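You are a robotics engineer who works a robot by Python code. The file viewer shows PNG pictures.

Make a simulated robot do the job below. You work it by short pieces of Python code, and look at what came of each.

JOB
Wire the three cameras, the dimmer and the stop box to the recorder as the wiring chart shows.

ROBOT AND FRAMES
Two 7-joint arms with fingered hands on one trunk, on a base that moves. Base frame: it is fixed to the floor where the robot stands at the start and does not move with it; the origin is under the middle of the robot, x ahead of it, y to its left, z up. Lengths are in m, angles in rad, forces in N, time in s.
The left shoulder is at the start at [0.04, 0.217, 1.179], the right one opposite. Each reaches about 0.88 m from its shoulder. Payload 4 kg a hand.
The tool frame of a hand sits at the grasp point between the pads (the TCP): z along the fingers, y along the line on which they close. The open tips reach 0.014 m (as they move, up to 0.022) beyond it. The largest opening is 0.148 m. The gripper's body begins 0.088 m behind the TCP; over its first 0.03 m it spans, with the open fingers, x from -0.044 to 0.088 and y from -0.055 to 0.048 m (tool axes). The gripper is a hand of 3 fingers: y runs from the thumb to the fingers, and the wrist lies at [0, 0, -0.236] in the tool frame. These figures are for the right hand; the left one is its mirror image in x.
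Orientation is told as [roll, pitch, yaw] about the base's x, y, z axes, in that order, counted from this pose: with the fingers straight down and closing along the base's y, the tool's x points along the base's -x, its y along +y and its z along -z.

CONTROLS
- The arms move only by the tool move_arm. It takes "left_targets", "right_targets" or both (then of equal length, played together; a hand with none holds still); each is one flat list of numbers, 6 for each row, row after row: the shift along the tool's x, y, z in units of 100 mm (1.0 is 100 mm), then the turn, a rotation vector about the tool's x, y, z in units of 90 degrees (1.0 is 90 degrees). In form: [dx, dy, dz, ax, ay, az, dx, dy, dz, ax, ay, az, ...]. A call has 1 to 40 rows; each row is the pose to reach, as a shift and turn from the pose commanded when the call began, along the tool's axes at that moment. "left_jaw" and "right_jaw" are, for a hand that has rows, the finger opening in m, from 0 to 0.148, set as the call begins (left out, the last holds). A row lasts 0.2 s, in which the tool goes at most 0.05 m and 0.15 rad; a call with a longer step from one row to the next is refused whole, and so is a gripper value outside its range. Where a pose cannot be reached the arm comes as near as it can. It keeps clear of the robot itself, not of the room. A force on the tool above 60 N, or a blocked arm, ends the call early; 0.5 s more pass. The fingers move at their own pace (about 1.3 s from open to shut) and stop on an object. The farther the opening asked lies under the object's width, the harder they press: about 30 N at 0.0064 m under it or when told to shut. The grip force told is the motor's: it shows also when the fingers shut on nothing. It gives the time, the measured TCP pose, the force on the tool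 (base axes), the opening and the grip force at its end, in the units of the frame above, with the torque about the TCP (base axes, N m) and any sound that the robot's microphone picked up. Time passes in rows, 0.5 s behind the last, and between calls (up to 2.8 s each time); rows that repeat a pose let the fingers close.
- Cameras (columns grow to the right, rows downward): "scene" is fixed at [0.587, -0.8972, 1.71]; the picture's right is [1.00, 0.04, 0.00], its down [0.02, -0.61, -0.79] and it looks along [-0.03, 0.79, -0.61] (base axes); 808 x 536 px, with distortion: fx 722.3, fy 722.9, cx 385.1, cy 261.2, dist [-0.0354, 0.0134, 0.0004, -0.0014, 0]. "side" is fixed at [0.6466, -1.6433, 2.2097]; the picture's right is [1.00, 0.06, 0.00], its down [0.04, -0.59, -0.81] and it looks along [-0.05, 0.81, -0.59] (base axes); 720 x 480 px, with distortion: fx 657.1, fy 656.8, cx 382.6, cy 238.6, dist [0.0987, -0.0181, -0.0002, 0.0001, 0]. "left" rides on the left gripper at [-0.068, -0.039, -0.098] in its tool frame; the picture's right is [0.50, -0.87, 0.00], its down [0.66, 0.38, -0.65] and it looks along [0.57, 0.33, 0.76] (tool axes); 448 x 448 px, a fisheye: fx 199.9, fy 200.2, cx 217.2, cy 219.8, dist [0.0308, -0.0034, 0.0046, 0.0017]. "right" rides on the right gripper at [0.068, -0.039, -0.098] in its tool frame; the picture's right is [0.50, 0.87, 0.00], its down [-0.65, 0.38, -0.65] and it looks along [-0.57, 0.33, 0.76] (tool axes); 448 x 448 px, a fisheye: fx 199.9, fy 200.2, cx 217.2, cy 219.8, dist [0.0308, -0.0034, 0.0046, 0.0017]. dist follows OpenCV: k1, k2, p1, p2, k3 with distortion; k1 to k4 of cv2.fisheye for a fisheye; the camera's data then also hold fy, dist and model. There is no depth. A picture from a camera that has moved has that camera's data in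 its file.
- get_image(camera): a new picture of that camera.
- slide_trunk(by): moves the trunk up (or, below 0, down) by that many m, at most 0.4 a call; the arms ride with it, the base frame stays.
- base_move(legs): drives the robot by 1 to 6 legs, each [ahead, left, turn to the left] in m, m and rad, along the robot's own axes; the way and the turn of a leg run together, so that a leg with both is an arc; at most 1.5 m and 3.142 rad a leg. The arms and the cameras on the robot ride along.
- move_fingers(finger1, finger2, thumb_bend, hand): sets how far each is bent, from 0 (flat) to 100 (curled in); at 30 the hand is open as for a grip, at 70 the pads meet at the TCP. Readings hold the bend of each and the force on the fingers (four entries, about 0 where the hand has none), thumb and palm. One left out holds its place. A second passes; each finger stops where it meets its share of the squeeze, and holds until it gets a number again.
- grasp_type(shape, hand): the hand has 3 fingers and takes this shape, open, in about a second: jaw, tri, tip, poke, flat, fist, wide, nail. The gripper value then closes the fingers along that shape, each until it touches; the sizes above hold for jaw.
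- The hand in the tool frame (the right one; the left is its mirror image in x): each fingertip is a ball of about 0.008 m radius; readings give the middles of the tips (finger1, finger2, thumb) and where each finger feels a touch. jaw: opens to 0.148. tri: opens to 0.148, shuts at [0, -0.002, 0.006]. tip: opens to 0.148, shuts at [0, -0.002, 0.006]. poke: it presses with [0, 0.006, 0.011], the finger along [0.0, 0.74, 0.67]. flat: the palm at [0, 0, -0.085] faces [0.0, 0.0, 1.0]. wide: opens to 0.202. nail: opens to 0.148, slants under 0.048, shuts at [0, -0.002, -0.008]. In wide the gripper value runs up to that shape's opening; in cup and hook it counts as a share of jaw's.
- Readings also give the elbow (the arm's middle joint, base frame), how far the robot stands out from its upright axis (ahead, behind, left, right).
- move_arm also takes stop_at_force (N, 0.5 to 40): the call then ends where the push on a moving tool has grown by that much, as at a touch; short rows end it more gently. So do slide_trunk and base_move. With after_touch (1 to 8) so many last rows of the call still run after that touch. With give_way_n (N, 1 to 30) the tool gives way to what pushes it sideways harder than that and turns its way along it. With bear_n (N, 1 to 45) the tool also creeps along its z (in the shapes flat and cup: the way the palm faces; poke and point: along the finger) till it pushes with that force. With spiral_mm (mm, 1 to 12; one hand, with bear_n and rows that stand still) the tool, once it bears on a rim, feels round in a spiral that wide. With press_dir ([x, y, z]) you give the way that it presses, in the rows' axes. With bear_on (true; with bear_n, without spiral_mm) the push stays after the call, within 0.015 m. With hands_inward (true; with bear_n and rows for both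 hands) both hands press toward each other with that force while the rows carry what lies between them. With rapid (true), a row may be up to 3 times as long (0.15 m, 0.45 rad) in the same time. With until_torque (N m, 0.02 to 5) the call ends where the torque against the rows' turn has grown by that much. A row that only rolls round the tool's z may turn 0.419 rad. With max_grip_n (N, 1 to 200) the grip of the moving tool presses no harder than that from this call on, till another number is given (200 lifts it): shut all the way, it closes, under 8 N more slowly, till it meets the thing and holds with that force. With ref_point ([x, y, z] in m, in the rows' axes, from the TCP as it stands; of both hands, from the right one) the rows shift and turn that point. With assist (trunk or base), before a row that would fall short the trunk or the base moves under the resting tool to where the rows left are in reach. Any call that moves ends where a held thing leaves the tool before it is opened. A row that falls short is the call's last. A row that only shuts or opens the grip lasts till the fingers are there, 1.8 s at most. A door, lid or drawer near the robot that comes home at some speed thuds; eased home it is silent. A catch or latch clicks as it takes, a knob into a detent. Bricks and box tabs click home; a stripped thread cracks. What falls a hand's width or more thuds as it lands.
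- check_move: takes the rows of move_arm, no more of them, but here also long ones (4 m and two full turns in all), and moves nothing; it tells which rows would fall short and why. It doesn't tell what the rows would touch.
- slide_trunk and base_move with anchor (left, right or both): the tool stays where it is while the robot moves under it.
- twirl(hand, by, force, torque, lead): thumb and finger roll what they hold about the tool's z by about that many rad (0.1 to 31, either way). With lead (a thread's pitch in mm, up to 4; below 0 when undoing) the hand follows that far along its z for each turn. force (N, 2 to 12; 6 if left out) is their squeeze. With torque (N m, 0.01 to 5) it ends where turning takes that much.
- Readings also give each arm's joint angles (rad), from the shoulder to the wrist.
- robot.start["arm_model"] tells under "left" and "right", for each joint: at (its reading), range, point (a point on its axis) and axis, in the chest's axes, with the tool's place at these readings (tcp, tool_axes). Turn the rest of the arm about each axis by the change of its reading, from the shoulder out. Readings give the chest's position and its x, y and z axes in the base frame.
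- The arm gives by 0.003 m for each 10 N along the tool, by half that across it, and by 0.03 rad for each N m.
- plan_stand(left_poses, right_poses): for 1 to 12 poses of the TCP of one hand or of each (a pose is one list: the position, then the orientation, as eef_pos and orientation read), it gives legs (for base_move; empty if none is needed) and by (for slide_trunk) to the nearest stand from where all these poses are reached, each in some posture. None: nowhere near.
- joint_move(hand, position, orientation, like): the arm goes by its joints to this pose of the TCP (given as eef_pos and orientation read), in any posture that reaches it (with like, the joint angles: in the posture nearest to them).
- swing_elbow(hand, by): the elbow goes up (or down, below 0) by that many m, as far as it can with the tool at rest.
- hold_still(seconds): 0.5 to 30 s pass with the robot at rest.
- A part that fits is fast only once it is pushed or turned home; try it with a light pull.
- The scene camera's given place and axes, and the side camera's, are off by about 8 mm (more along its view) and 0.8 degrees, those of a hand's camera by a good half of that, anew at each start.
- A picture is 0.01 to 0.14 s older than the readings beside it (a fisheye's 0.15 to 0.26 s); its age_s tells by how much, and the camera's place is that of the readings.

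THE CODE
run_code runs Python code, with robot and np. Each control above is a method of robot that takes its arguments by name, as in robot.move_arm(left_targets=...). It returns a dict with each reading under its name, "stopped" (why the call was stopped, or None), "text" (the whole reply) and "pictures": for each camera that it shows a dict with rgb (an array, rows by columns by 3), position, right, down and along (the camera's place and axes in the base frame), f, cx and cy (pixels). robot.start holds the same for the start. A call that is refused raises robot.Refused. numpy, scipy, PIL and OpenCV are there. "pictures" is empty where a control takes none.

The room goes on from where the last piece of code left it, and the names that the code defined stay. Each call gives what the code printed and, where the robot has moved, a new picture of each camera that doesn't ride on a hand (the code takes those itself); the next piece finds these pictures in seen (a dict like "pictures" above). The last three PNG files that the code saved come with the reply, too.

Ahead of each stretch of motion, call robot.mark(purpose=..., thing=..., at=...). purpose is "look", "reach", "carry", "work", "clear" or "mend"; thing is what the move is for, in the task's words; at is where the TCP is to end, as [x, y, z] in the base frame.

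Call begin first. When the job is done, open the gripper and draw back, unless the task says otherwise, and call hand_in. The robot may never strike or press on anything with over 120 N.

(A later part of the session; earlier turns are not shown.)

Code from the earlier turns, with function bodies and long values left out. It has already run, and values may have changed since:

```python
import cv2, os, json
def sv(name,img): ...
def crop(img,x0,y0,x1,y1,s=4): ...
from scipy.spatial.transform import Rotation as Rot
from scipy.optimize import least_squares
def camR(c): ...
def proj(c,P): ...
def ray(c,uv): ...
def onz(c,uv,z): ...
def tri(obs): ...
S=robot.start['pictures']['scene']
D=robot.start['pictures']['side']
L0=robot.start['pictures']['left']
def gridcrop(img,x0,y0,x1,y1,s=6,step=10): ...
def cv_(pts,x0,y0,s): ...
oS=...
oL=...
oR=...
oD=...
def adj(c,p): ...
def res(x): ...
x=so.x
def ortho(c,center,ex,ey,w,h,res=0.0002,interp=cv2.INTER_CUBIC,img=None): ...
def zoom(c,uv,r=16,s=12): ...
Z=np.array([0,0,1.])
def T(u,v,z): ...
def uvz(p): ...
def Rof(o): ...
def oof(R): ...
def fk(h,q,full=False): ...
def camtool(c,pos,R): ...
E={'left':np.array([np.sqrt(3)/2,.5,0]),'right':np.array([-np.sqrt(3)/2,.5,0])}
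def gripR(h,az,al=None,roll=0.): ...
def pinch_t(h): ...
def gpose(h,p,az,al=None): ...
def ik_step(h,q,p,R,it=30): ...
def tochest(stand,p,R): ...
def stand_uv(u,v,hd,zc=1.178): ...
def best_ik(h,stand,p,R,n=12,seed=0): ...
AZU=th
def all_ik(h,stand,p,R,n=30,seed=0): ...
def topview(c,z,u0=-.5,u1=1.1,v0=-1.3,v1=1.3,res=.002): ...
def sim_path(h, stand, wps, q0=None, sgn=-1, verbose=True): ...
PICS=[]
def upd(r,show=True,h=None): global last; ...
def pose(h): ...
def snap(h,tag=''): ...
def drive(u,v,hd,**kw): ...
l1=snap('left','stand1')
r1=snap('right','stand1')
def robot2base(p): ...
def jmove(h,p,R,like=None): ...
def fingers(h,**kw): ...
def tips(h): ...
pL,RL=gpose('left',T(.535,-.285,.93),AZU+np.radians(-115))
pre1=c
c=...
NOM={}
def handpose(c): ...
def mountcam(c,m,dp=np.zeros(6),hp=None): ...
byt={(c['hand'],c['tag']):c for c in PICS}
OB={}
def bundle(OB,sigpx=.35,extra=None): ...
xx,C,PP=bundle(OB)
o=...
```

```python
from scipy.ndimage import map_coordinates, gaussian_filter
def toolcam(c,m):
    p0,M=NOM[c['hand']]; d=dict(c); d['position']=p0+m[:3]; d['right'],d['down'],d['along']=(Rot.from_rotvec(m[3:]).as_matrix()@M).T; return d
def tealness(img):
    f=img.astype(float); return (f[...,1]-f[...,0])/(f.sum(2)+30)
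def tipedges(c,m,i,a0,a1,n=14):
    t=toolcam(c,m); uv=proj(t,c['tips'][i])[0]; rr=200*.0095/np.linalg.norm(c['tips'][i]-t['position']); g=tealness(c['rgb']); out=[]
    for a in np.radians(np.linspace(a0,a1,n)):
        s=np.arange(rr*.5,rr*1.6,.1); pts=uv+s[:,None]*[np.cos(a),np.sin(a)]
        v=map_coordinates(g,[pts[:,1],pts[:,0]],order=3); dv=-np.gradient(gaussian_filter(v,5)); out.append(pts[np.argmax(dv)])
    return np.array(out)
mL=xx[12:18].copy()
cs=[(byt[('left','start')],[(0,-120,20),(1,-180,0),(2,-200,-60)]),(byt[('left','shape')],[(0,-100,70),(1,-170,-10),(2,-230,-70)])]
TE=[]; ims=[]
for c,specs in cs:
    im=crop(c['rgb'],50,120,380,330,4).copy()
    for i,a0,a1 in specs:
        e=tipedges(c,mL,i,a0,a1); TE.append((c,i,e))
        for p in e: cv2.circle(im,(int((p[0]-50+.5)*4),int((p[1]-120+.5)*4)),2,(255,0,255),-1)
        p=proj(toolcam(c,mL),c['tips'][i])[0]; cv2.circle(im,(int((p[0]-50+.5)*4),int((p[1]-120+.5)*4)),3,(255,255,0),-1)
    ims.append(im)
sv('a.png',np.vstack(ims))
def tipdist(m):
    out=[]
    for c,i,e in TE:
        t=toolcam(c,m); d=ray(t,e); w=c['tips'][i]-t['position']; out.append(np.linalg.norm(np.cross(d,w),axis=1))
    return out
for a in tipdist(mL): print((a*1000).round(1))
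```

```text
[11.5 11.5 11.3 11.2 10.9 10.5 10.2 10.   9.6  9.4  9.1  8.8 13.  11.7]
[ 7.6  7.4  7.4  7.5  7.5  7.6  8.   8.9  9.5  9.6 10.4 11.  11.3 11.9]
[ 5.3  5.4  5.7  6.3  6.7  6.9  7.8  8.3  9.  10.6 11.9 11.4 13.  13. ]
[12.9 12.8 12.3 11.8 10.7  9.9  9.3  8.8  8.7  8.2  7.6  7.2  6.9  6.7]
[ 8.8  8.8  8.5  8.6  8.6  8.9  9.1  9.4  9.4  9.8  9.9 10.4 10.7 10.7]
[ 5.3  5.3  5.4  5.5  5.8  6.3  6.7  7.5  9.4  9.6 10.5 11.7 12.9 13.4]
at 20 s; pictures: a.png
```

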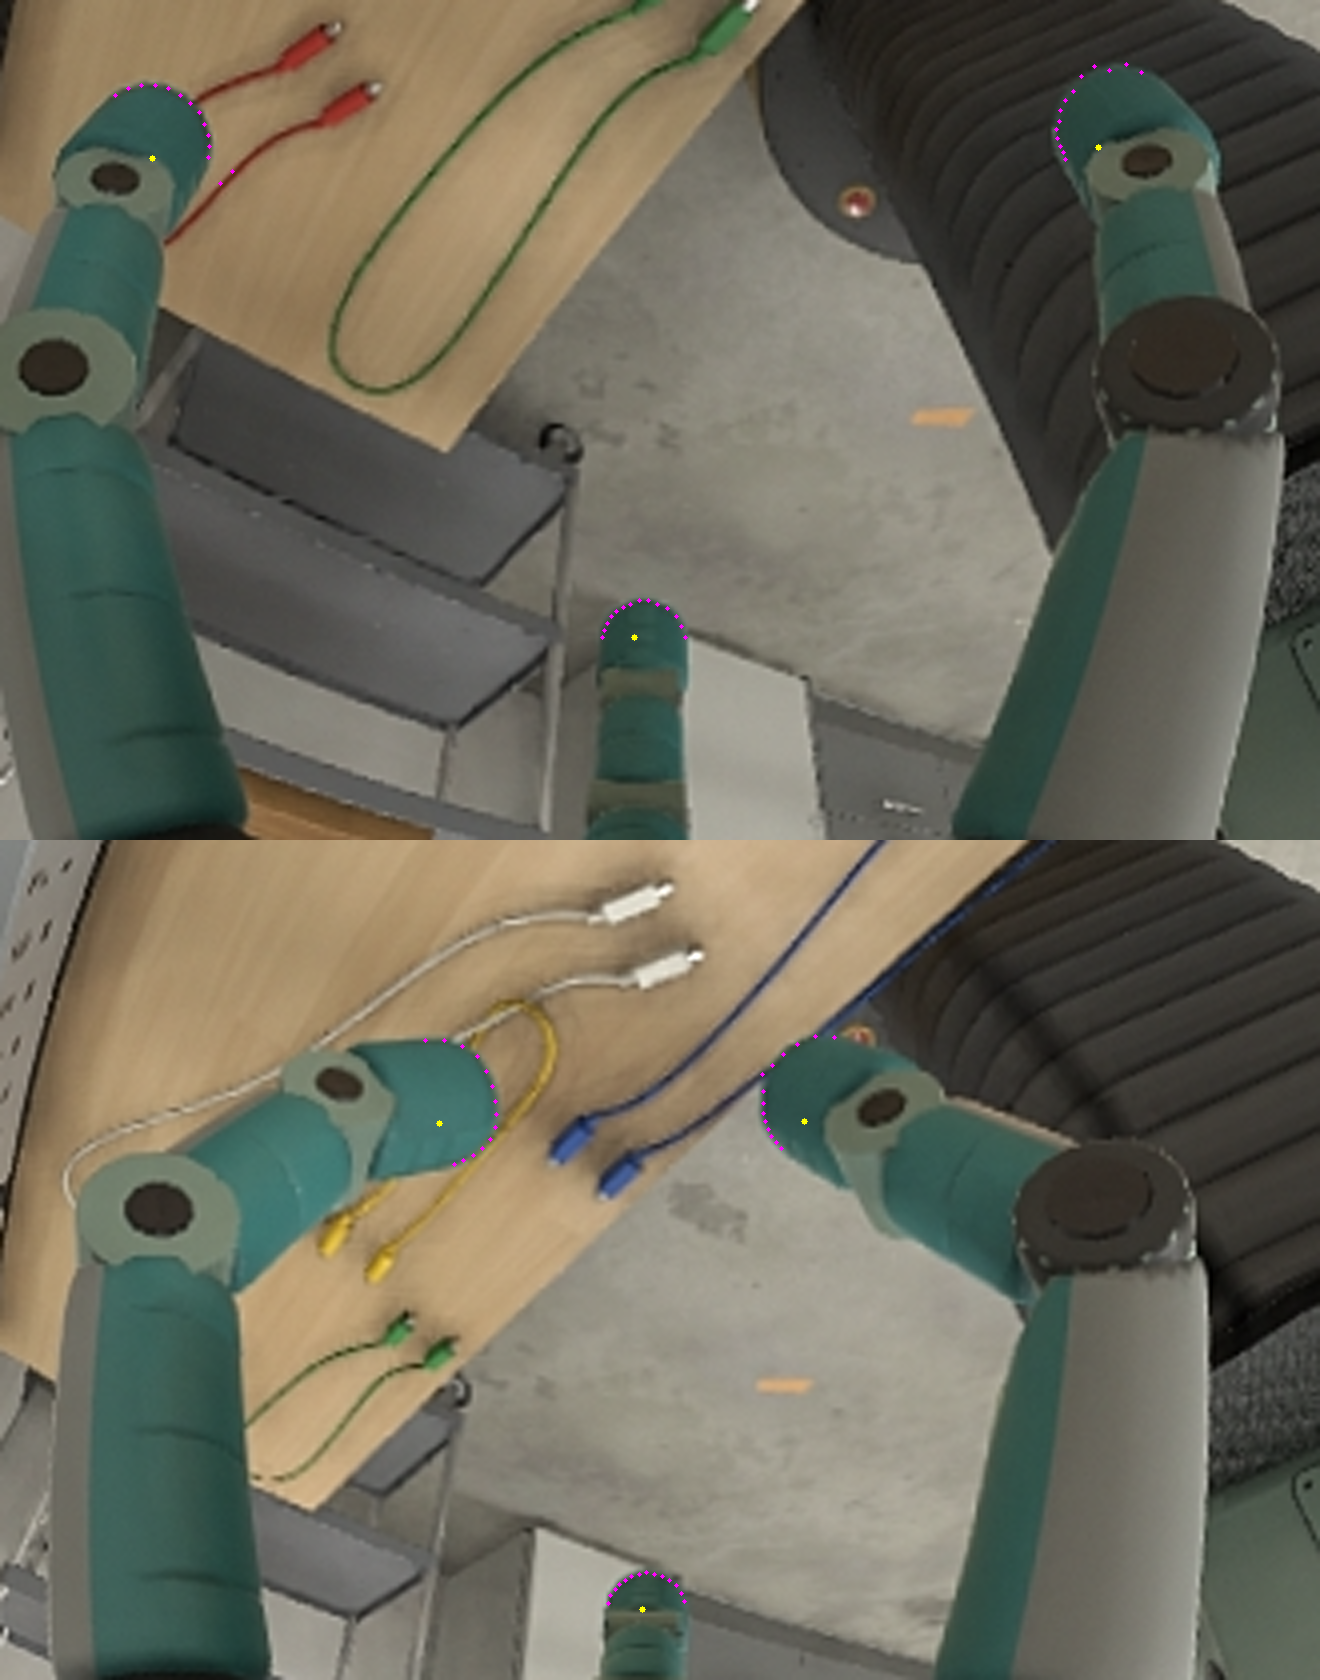

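```python
TE[0]=(TE[0][0],TE[0][1],TE[0][2][:12])
def tipres(m,par,TEs=None,sg=.0005):
    out=[]
    for c,i,e in (TEs or TE):
        t=toolcam(c,m); d=ray(t,e); tp=c['tips'][i]; rad=np.r_[tp[:2]/np.linalg.norm(tp[:2]),0]
        w=tp+par[1]*rad+par[2]*Z-t['position']; out.append((np.linalg.norm(np.cross(d,w),axis=1)-par[0])/sg)
    return np.concatenate(out)
def f(p): return np.r_[tipres(p[:6],p[6:]),p[:3]/.005,p[3:6]/.006,p[7:9]/.0015]
so=least_squares(f,np.r_[mL,.0095,0,0]); print(so.x,np.sqrt(np.mean(so.fun**2)),np.sqrt(np.diag(np.linalg.inv(so.jac.T@so.jac))))
parL=so.x[6:]
xx,C,PP=bundle(OB,sigpx=.25,extra=lambda P_,x_: tipres(x_[12:18],parL,sg=.001))
mL=xx[12:18].copy(); mR=xx[18:24].copy()
for k in PP: print(k,uvz(PP[k]))
for a in tipdist(mL): print((a*1000).round(1))
```

```text
[ 0.0046 -0.0057  0.0002  0.0004 -0.0038  0.0066  0.0097  0.0024 -0.    ] 0.9180206964968731 [0.0004 0.0005 0.0015 0.0036 0.0024 0.0016 0.0002 0.0003 0.0014]
rms 0.1686862575273429
S [-0.0076 -0.0067 -0.0062 -0.0042 -0.0088 -0.0066] +- [0.0033 0.0024 0.0031 0.0024 0.003  0.0019]
D [ 0.0003  0.0033  0.0042  0.0014 -0.0029 -0.0071] +- [0.0047 0.0041 0.0054 0.0023 0.0028 0.0019]
left [ 0.0038 -0.0049  0.0003  0.0063  0.0015  0.0041] +- [0.0004 0.0004 0.0004 0.0021 0.0023 0.0019]
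right [ 0.0016  0.001  -0.0036  0.0033  0.0079 -0.003 ] +- [0.0017 0.0014 0.0019 0.0028 0.0032 0.0023]
b1 [ 0.4044 -0.1816  0.789 ]
b2 [ 0.4442 -0.1826  0.7868]
btn [ 0.8245 -0.3409  0.8932]
dim [0.7811 0.2013 0.8298]
g1 [0.405  0.0528 0.7886]
g2 [0.4448 0.049  0.7886]
mid [ 0.7781 -0.4622  0.8325]
p1 [0.7807 0.0842 0.8301]
p2 [0.7799 0.0397 0.8314]
p3 [ 0.7804 -0.0041  0.8307]
p4 [ 0.7801 -0.0479  0.8307]
p5 [ 0.7794 -0.0932  0.8319]
p6 [ 0.7796 -0.1373  0.8314]
p7 [ 0.7791 -0.1818  0.8317]
p8 [ 0.7792 -0.2254  0.8313]
r1 [0.5524 0.2019 0.7858]
r2 [0.5882 0.1851 0.7834]
rig [ 0.7788 -0.5817  0.8306]
stop [ 0.7788 -0.342   0.8316]
w1 [ 0.4757 -0.3076  0.7903]
w1fL [ 0.4747 -0.3228  0.7926]
w1fR [ 0.4645 -0.3184  0.7925]
w1rL [ 0.4874 -0.2969  0.7938]
w1rR [ 0.4773 -0.2917  0.7931]
w2 [ 0.512  -0.3247  0.7901]
w2fL [ 0.5103 -0.341   0.7923]
w2fR [ 0.5003 -0.3365  0.792 ]
w2rL [ 0.5238 -0.3143  0.7931]
w2rR [ 0.5135 -0.3096  0.7929]
y1 [ 0.4883 -0.0046  0.7854]
y2 [ 0.5289 -0.0041  0.7846]
[10.9 10.6 10.1  9.8  9.4  8.8  8.5  8.4  8.1  8.1  8.   8. ]
[ 9.1  8.7  8.4  8.2  7.9  7.6  7.5  8.   8.2  8.1  8.7  9.3  9.6 10.4]
[ 7.1  7.   7.1  7.4  7.6  7.5  7.9  8.1  8.3  9.6 10.7  9.9 11.3 11.2]
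[11.9 11.4 10.7 10.   8.9  8.1  7.7  7.5  7.7  7.6  7.4  7.4  7.4  7.6]
[10.3 10.1  9.6  9.3  9.   8.9  8.8  8.7  8.4  8.5  8.4  8.7  8.9  9. ]
[ 7.3  7.3  7.3  7.3  7.4  7.6  7.7  8.1  9.5  9.3  9.7 10.5 11.4 11.7]
at 20 s; pictures: none, as the robot has not moved
```

```python
from scipy.interpolate import PchipInterpolator
CMD={'left':(pL.copy(),RL.copy()),'right':pose('right')}
ZT=.778; RB=.0096
def rows_for(h,wps,speed=.18,wspeed=.55,nmin=2,ease=True):
    p0,R0_=CMD[h]; ps=[np.zeros(3)]; rs=[np.zeros(3)]
    for p,R in wps:
        ps.append(R0_.T@(np.array(p)-p0)); rs.append(Rot.from_matrix(R0_.T@R).as_rotvec())
    ps=np.array(ps); rs=np.array(rs)
    dt=np.maximum(np.maximum(np.linalg.norm(np.diff(ps,axis=0),axis=1)/speed,np.linalg.norm(np.diff(rs,axis=0),axis=1)/wspeed),1e-4)
    tt=np.r_[0,np.cumsum(dt)]; F=PchipInterpolator(tt,np.c_[ps,rs]); n=max(nmin,int(np.ceil(tt[-1]/.2)))
    while True:
        s=np.linspace(0,1,n+1)
        if ease: s=.5*s+.5*(3*s**2-2*s**3)
        X=F(s*tt[-1]); Rr=Rot.from_rotvec(X[:,3:])
        if np.linalg.norm(np.diff(X[:,:3],axis=0),axis=1).max()<.048 and (Rr[:-1].inv()*Rr[1:]).magnitude().max()<.143: break
        n+=1
    X=X[1:].copy(); X[:,:3]*=10; X[:,3:]/=np.pi/2
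    return X
def move(h,wps,speed=.18,wspeed=.55,nmin=2,ease=True,hold=0,show=True,**kw):
    X=rows_for(h,wps,speed,wspeed,nmin,ease)
    if hold: X=np.r_[X,np.repeat(X[-1:],hold,0)]
    r=upd(robot.move_arm(**{h+'_targets':[float(a) for a in X.ravel()]},**kw),show=show,h=h)
    CMD[h]=(np.array(wps[-1][0]),wps[-1][1]) if not r['stopped'] else pose(h)
    if show:
        p,R=pose(h); print('  rows',len(X),'err mm',(uvz(p-wps[-1][0])*1000).round(1),'rot',Rot.from_matrix(R@wps[-1][1].T).as_rotvec().round(3))
    return r
def check(h,wps,**kw):
    X=rows_for(h,wps,**kw); return robot.check_move(**{h+'_targets':[float(a) for a in X.ravel()]})['text']
def rho_of(bend): return .082-(bend-30)*.00185
def ballmid(h,rho): return -E[h]*(rho+.0024)/2+.006*Z      # midpoint of the two pinch balls, tool frame
def bpose(h,p,az,rho,al=None):
    R=gripR(h,az,al); return np.array(p)-R@ballmid(h,rho),R
def fl(az): return np.array([np.cos(az),np.sin(az),0]),np.array([-np.sin(az),np.cos(az),0])
def hc(c): return mountcam(c,mL if c['hand']=='left' else mR)
def boxpts(c0,az,L=.030,W=.0112,H=.0145,pitch=0,roll=0):
    f,l=fl(az); Rm=np.c_[f,l,Z]@Rot.from_euler('yx',[-pitch,roll]).as_matrix()
    return np.array([c0+Rm@[a*L/2,b*W/2,c_*H/2] for a in(-1,1) for b in(-1,1) for c_ in(-1,1)])
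EDG=[(0,1),(2,3),(4,5),(6,7),(0,2),(1,3),(4,6),(5,7),(0,4),(1,5),(2,6),(3,7)]
def overlay(c,cen,boxes=(),pts=(),r=40,s=12,flip=True):
    uv=proj(c,cen)[0]; x0,y0=int(round(uv[0]))-r,int(round(uv[1]))-r
    im=cv2.resize(cv2.copyMakeBorder(c['rgb'],r+99,r+99,r+99,r+99,0)[y0+r+99:y0+3*r+99,x0+r+99:x0+3*r+99],None,fx=s,fy=s,interpolation=cv2.INTER_CUBIC)
    g=lambda q:((proj(c,q)-[x0,y0]+.5)*s).astype(int)
    for bx in boxes:
        q=g(bx)
        for i,j in EDG: cv2.line(im,tuple(map(int,q[i])),tuple(map(int,q[j])),(255,0,255),1)
    for p in pts: cv2.drawMarker(im,tuple(map(int,g(p)[0])),(0,255,255),cv2.MARKER_CROSS,14,1)
    print('crop origin',x0,y0,'scale',s,'size',im.shape[0],'flipped' if flip else '')
    return im[::-1,::-1].copy() if flip else im
w2c=T(.5119,-.3254,ZT+.00725); azw2=AZU+np.radians(-116.6); w1c=T(.476,-.3075,ZT+.00725)
f_,l_=fl(azw2); rho=.0322; half=(rho+.0024)*.866
tgt=bpose('left',w2c*[1,1,0]+(half-.0185)*l_-.003*f_+(ZT+.036)*Z,azw2,rho)
print(check('left',[tgt]))
robot.mark(purpose='reach',thing='white lead plug',at=tgt[0].round(3).tolist())
move('left',[tgt],speed=.13)
c=snap('left','w2a'); cc=hc(c)
sv('a.png',overlay(cc,w2c,[boxpts(w2c,azw2),boxpts(w1c,azw2)],r=80,s=8))
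```

```text
every row is in reach
left fingertips at the last pose, as now bent (base frame): [[0.583, -0.091, 0.815], [0.607, -0.174, 0.916], [0.638, -0.094, 0.815]]
t 21.8 left uvz [ 0.5204 -0.3349  0.8301] F [ 0.5 -0.6 -0.3] w 0.0409 gf 0.0 q [ 0.75  1.2  -1.1   1.88  2.29 -1.26 -2.02]
  rows 5 err mm [0.9 0.8 0.1] rot [ 0.    -0.002 -0.004]
crop origin 109 67 scale 8 size 1280 flipped
at 22 s; pictures: scene, side, a.png
```

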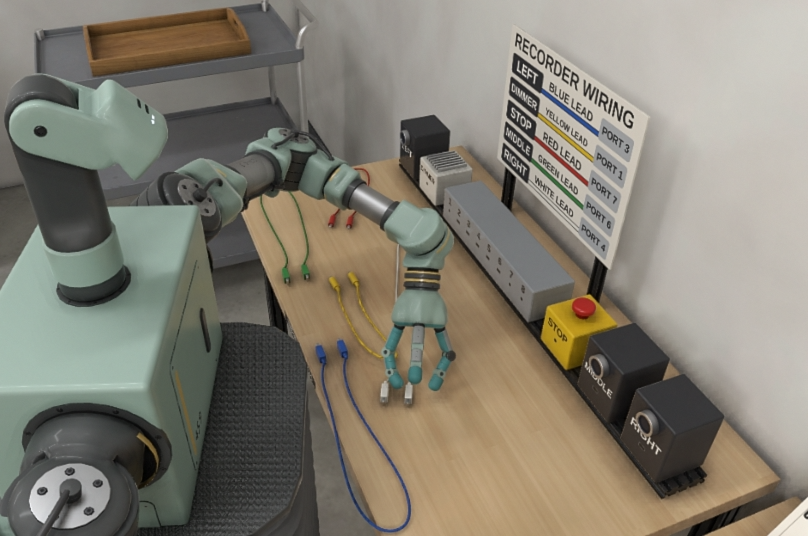

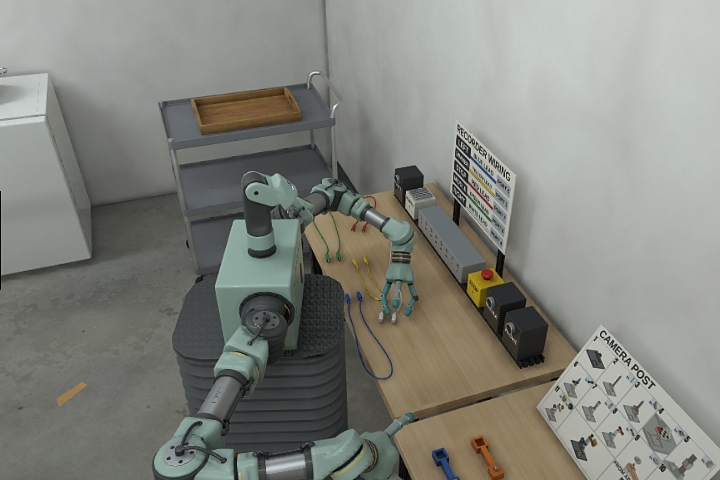

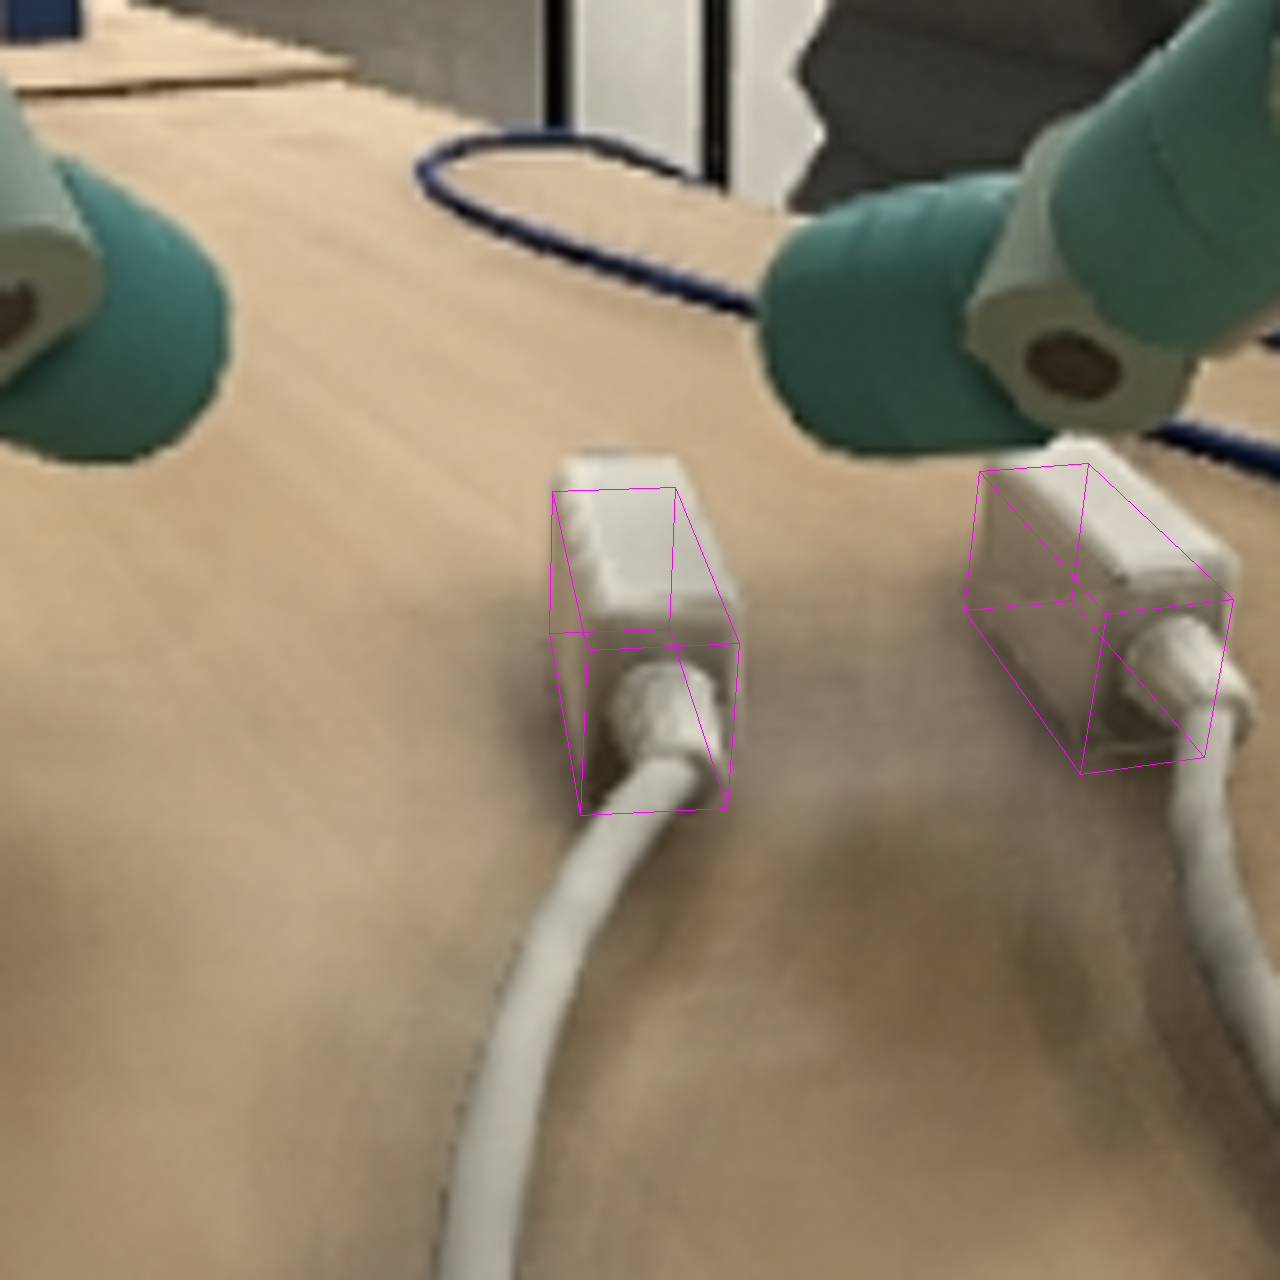

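```python
def unflip(pts,x0,y0,s,size): return {k:np.array([x0+(size-v[0])/s-.5,y0+(size-v[1])/s-.5]) for k,v in pts.items()}
w2a=c
t=camtool(c,c['tcp'],c['R']); print(t['position'],NOM['left'][0],t['along'],NOM['left'][1][:,2])
OB[('left','w2a')]=unflip(dict(w2fL=(563,459),w2fR=(678,457),w2rL=(598,612),w2rR=(738,603),w1fR=(1088,437),w1rL=(1125,578),w1rR=(1233,560)),109,67,8,1280)
xx,C,PP=bundle(OB,sigpx=.25,extra=lambda P_,x_: tipres(x_[12:18],parL,sg=.001))
mL=xx[12:18].copy(); mR=xx[18:24].copy()
for k in PP:
    if k[0] in 'wyr' or k in('p4','p7'): print(k,uvz(PP[k]))
print(xx[24:].reshape(-1,3)[:2*(len(OB)-2)].reshape(-1,6))
w2c=np.mean([PP['w2'+k] for k in('fL','fR','rL','rR')],0)-.0075*Z; w1c=np.mean([PP['w1'+k] for k in('fL','fR','rL','rR')],0)-.0075*Z
d=PP['w2fL']+PP['w2fR']-PP['w2rL']-PP['w2rR']; azw2=np.arctan2(d[1],d[0]); d=PP['w1fL']+PP['w1fR']-PP['w1rL']-PP['w1rR']; azw1=np.arctan2(d[1],d[0]); print(np.degrees([azw2-AZU,azw1-AZU]),uvz(w2c))
bx=lambda c0,az: boxpts(c0,az,.030,.012,.016)
sv('a.png',overlay(C[('left','w2a')],w2c,[bx(w2c,azw2),bx(w1c,azw1)],r=80,s=8))
sv('b.png',np.hstack([overlay(C[k],w2c,[bx(w2c,azw2),bx(w1c,azw1)],r=r_,s=s_,flip=False) for k,r_,s_ in((('left','pre1'),25,14),('S',25,14))]))
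```

```text
[-0.0696 -0.0389 -0.0967] [-0.0692 -0.0399 -0.0967] [0.5682 0.3255 0.7557] [0.5678 0.3257 0.756 ]
rms 0.19220133808894416
S [-0.0075 -0.005  -0.0063 -0.0045 -0.0086 -0.0064] +- [0.0033 0.0021 0.0031 0.0023 0.003  0.0019]
D [ 0.0001  0.0056  0.0033  0.0014 -0.0029 -0.0071] +- [0.0047 0.0042 0.0051 0.0023 0.0028 0.002 ]
left [ 0.0038 -0.0051  0.0003  0.0056  0.0018  0.0043] +- [0.0004 0.0004 0.0004 0.0021 0.0021 0.0019]
right [ 0.0017  0.0015 -0.0041  0.0036  0.0079 -0.0028] +- [0.0017 0.0014 0.0019 0.0029 0.0032 0.0024]
p4 [ 0.7795 -0.0481  0.8316]
p7 [ 0.7784 -0.1818  0.8326]
r1 [0.5521 0.2014 0.7866]
r2 [0.5878 0.1847 0.7843]
rig [ 0.7779 -0.5814  0.8322]
w1 [ 0.4755 -0.3074  0.7913]
w1fL [ 0.4745 -0.323   0.7941]
w1fR [ 0.4644 -0.3186  0.794 ]
w1rL [ 0.4868 -0.2961  0.7944]
w1rR [ 0.4772 -0.2922  0.7944]
w2 [ 0.5119 -0.3244  0.7911]
w2fL [ 0.5099 -0.3408  0.7944]
w2fR [ 0.5    -0.3366  0.7941]
w2rL [ 0.5233 -0.3143  0.7944]
w2rR [ 0.5136 -0.31    0.7944]
y1 [ 0.4882 -0.0047  0.7863]
y2 [ 0.5287 -0.0042  0.7854]
[[-0.0001 -0.0004  0.0003 -0.0005 -0.0002 -0.0006]
 [ 0.0001 -0.0002 -0.0001 -0.0009 -0.0001 -0.0012]
 [-0.0007  0.0001  0.0006  0.0003  0.0017  0.0007]
 [ 0.0005 -0.0003 -0.0003 -0.0001 -0.0002 -0.0003]
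 [-0.0001  0.0002  0.0002  0.0005  0.0005  0.0015]
 [ 0.0003  0.0007 -0.0008  0.0005  0.0002  0.0001]]
[-116.8942 -115.2044] [ 0.5117 -0.3254  0.7868]
crop origin 109 70 scale 8 size 1280 flipped
crop origin 180 59 scale 14 size 700 
crop origin 383 369 scale 14 size 700
at 22 s; pictures: a.png, b.png
```

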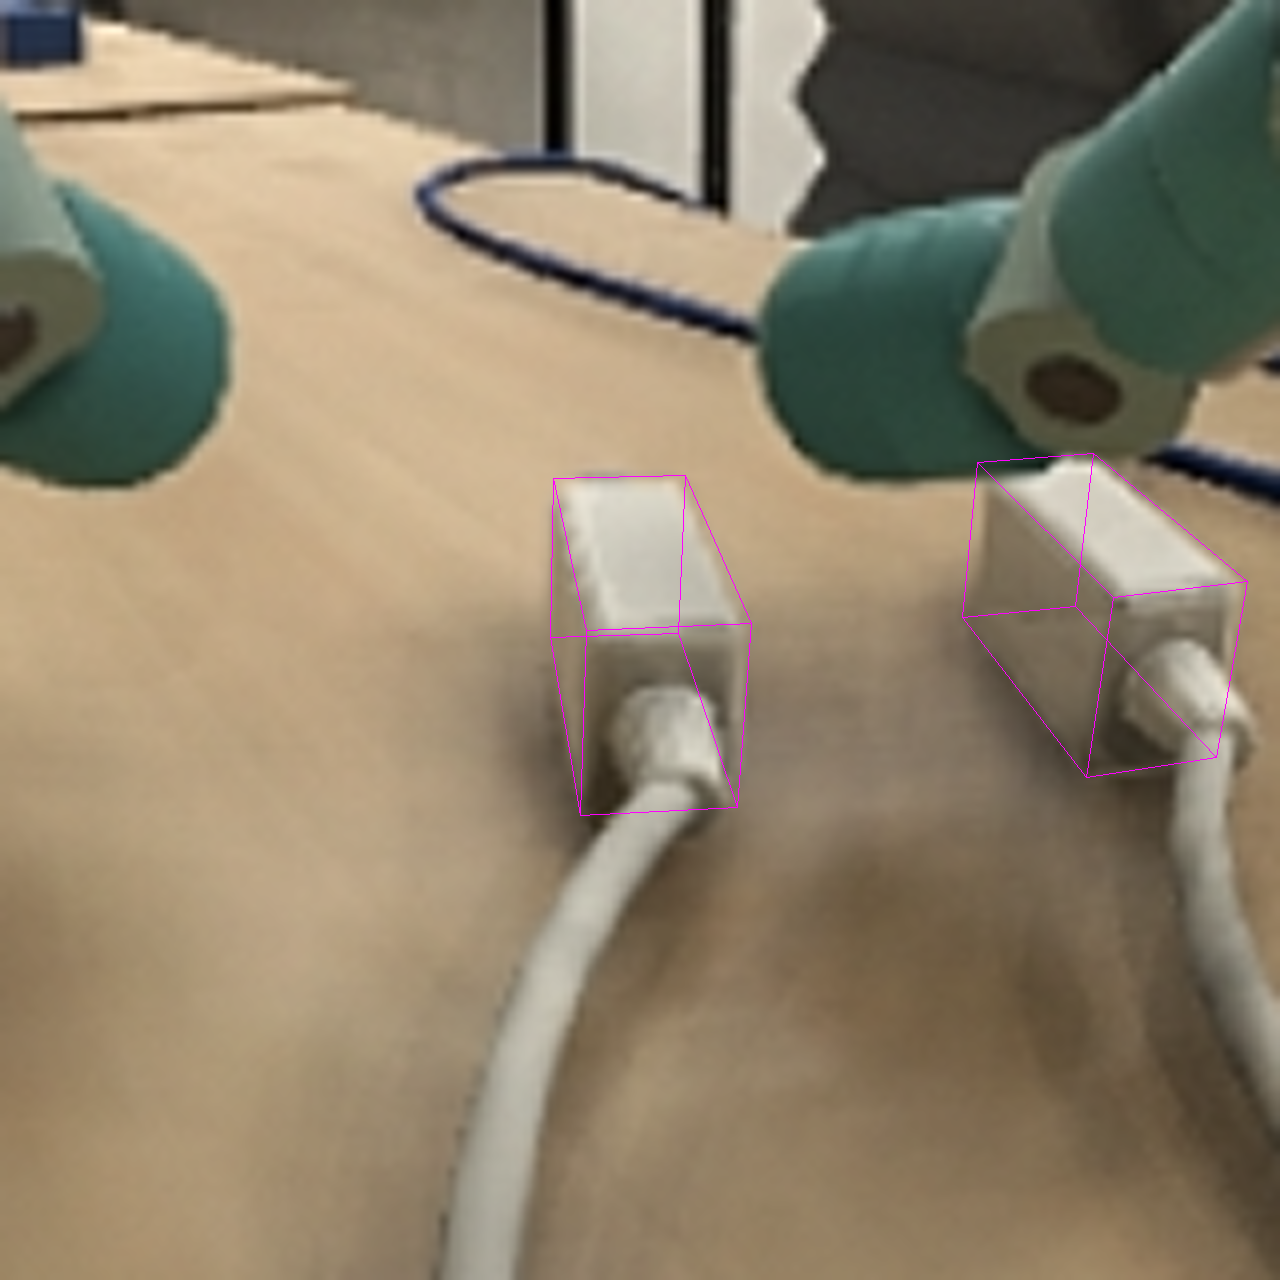

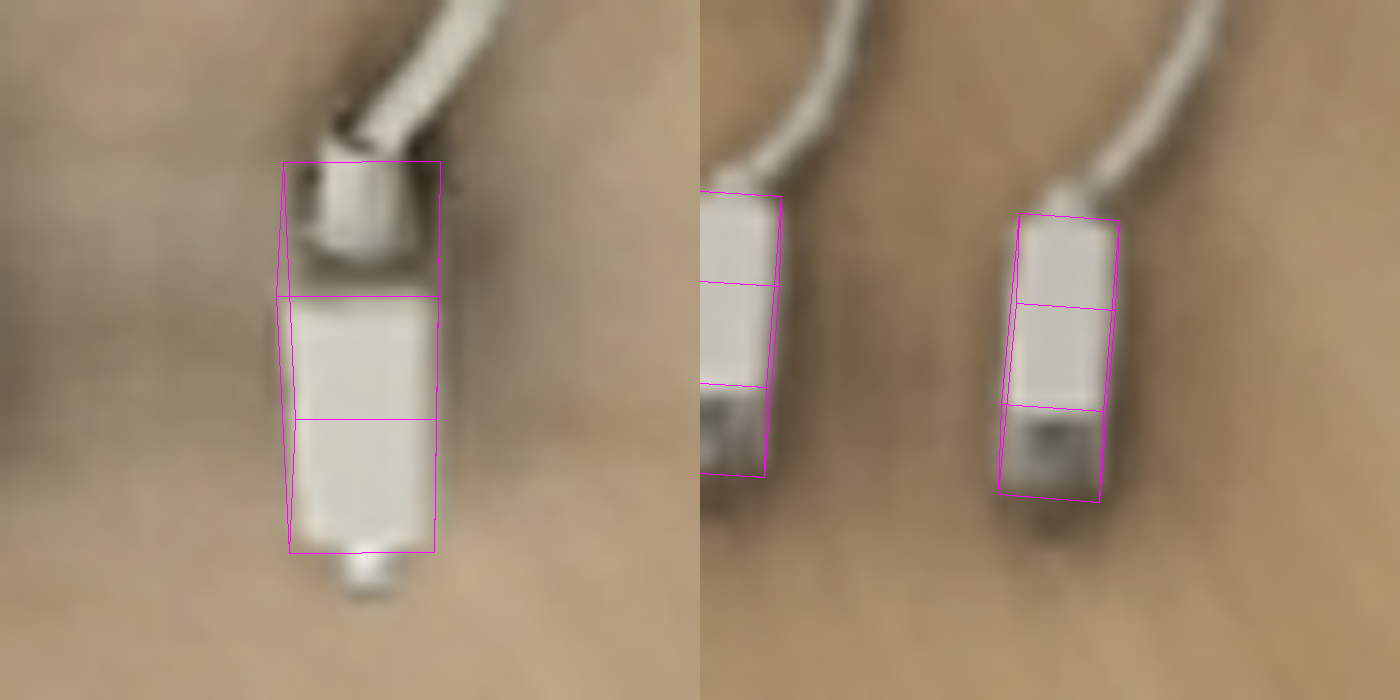

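```python
ZT=.7787
def topple(h,c0,az,side,rho,thing,back=.002):
    # side=+1: plug falls to its left; the finger on the other side pushes
    f,l=fl(az); half=(rho+.0024)*.866; base=np.array([c0[0],c0[1],ZT])-back*f
    P_=lambda x_,z_: bpose(h,base+side*(x_+half)*l+z_*Z,az,rho)
    robot.mark(purpose='work',thing=thing,at=P_(.007,.026)[0].round(3).tolist())
    wps=[P_(-.019,.024),P_(-.019,.0125),P_(-.0156,.013),P_(-.009,.0195),P_(-.002,.025),P_(.007,.0265),P_(.002,.031),P_(.014-half,.031)]
    return move(h,wps,speed=.04,ease=False)
r=topple('left',w2c,azw2,+1,.0322,'white lead plug, tipped flat to match the socket')
c=snap('left','w2b'); cc=hc(c); f_,l_=fl(azw2)
w2f=np.array([w2c[0],w2c[1],ZT+.006])+.014*l_
bf=lambda c0,az,**k: boxpts(c0,az,.030,.016,.012,**k)
sv('a.png',overlay(cc,w2f,[bf(w2f,azw2),bx(w1c,azw1)],r=80,s=8))
```

```text
t 24.3 left uvz [ 0.5204 -0.3373  0.8264] F [ 0.6 -0.3  0.2] w 0.0408 gf 0.0 q [ 0.76  1.19 -1.13  1.87  2.28 -1.25 -2.02]
  rows 10 err mm [-0.7  0.5  0.7] rot [ 0.001 -0.     0.002]
crop origin 126 69 scale 8 size 1280 flipped
at 24 s; pictures: scene, side, a.png
```

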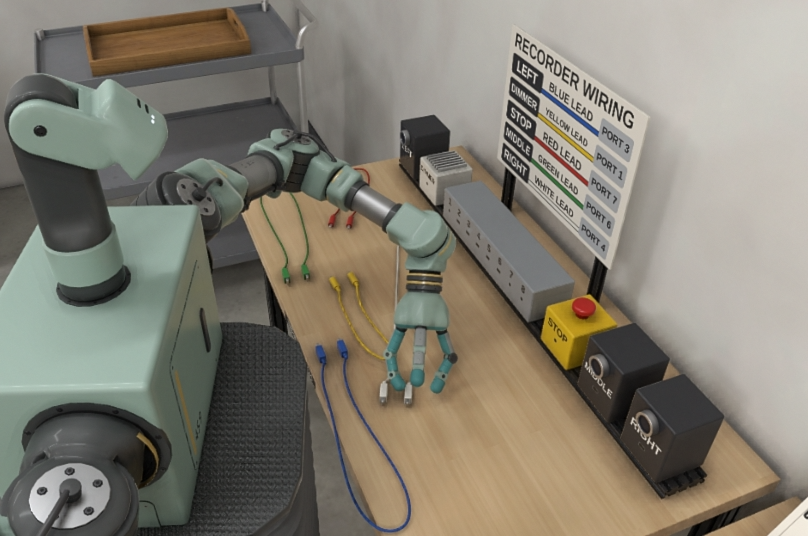

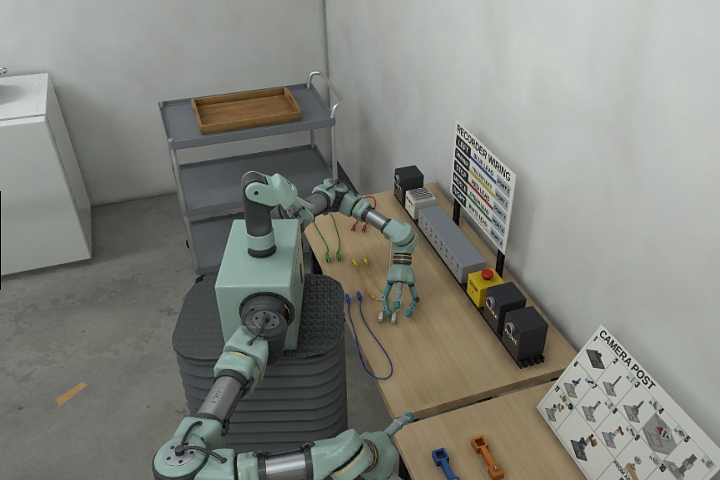

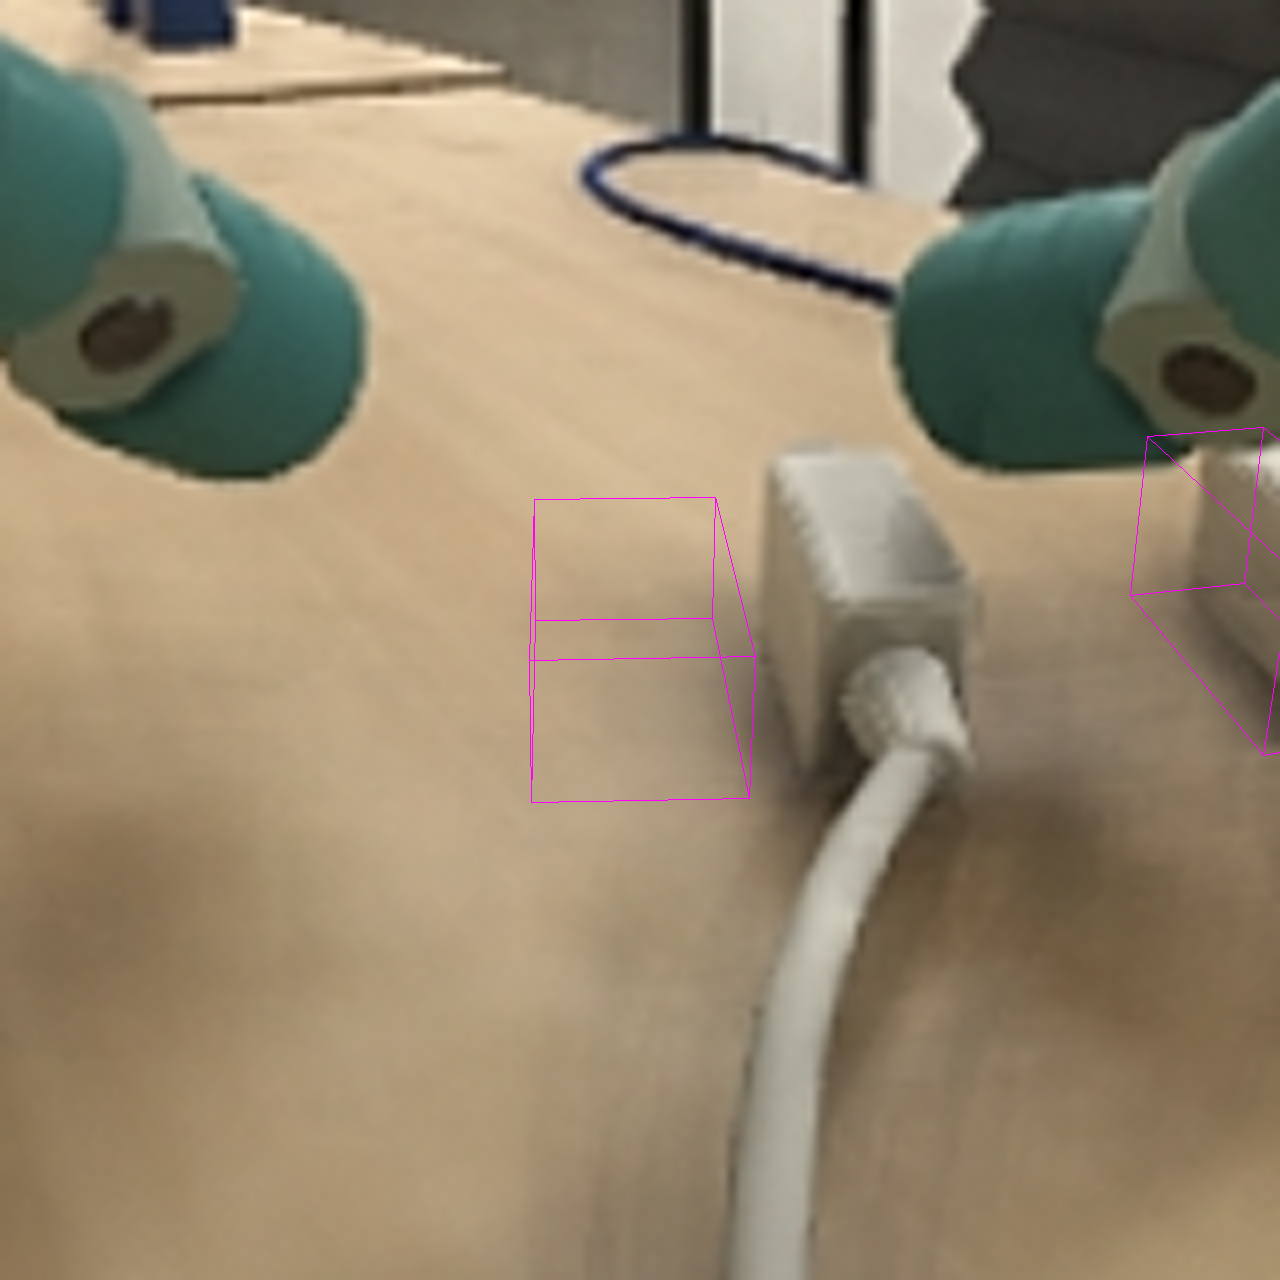

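```python
c=snap('left','w2b2'); cc=hc(c); print(c['age_s'],PICS[-2]['age_s'],c['position']-PICS[-2]['position'])
sv('a.png',overlay(cc,w2f,[bx(w2c,azw2),bx(w1c,azw1)],r=80,s=8))
sv('b.png',np.hstack([overlay(dict(C['S'],rgb=im),w2c,[bx(w2c,azw2),bx(w1c,azw1)],r=35,s=10,flip=False) for im in (S['rgb'],seen['scene']['rgb'])]))
```

```text
0.23 0.23 [0. 0. 0.]
crop origin 126 69 scale 8 size 1280 flipped
crop origin 373 359 scale 10 size 700 
crop origin 373 359 scale 10 size 700
at 24 s; pictures: a.png, b.png
```

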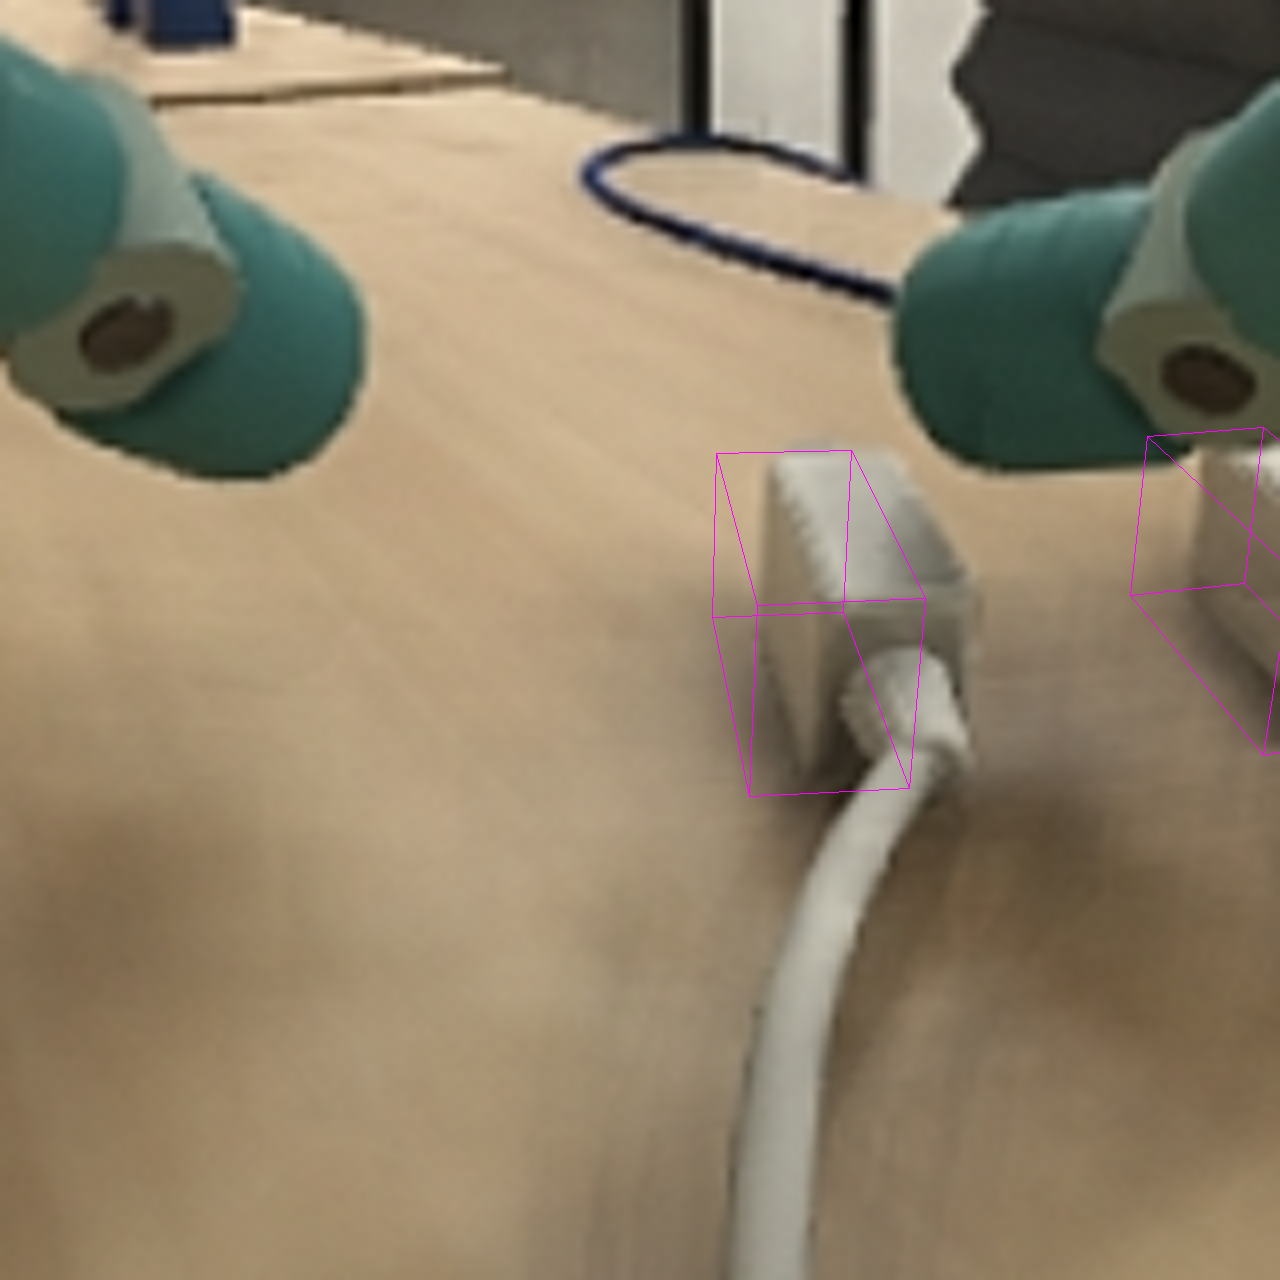

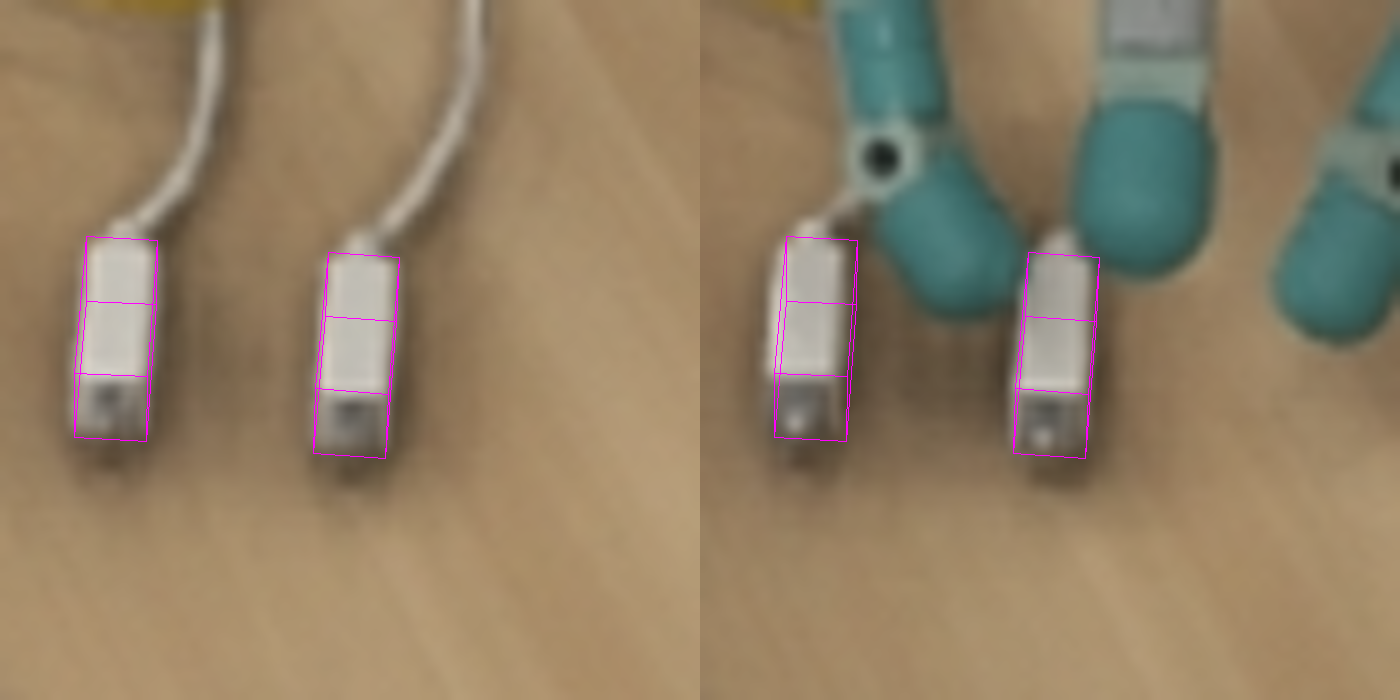

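```python
def topple(h,c0,az,side,rho,thing,back=.002,purpose='work',first=True):
    f,l=fl(az); half=(rho+.0024)*.866; base=np.array([c0[0],c0[1],ZT])-back*f
    P_=lambda x_,z_: bpose(h,base+side*(x_+half)*l+z_*Z,az,rho)
    robot.mark(purpose=purpose,thing=thing,at=P_(.011,.023)[0].round(3).tolist())
    wps=([P_(-.018,.024)] if first else [])+[P_(-.018,.014),P_(-.0156,.014),P_(-.009,.019),P_(-.002,.0225),P_(.006,.023),P_(.011,.023)]
    return move(h,wps,speed=.03,ease=False,hold=2)
r=topple('left',w2c-.0005*l_,azw2,+1,.0322,'white lead plug, tipped flat to match the socket',purpose='mend')
c=snap('left','w2c'); cc=hc(c)
sv('a.png',overlay(cc,w2f,[bf(w2f,azw2),bx(w1c,azw1)],r=80,s=8)); tips('left')
```

```text
t 26.5 left uvz [ 0.5456 -0.3512  0.8179] F [-0.1  0.6 -0.1] w 0.0409 gf 0.1 q [ 0.79  1.12 -1.12  1.77  2.3  -1.31 -2.03]
  rows 11 err mm [ 0.9 -1.3  0.2] rot [-0.001 -0.001  0.002]
crop origin 83 81 scale 8 size 1280 flipped
bend [57.0, 0.0, 57.0] rho [0.0319 0.1127 0.0326] z [ 0.0061 -0.0141  0.0058] ff [0.3, 0.0, 0.0, 0.0, 0.1, 0.1] w 0.0409 gf 0.1 {}
at 27 s; pictures: scene, side, a.png
```

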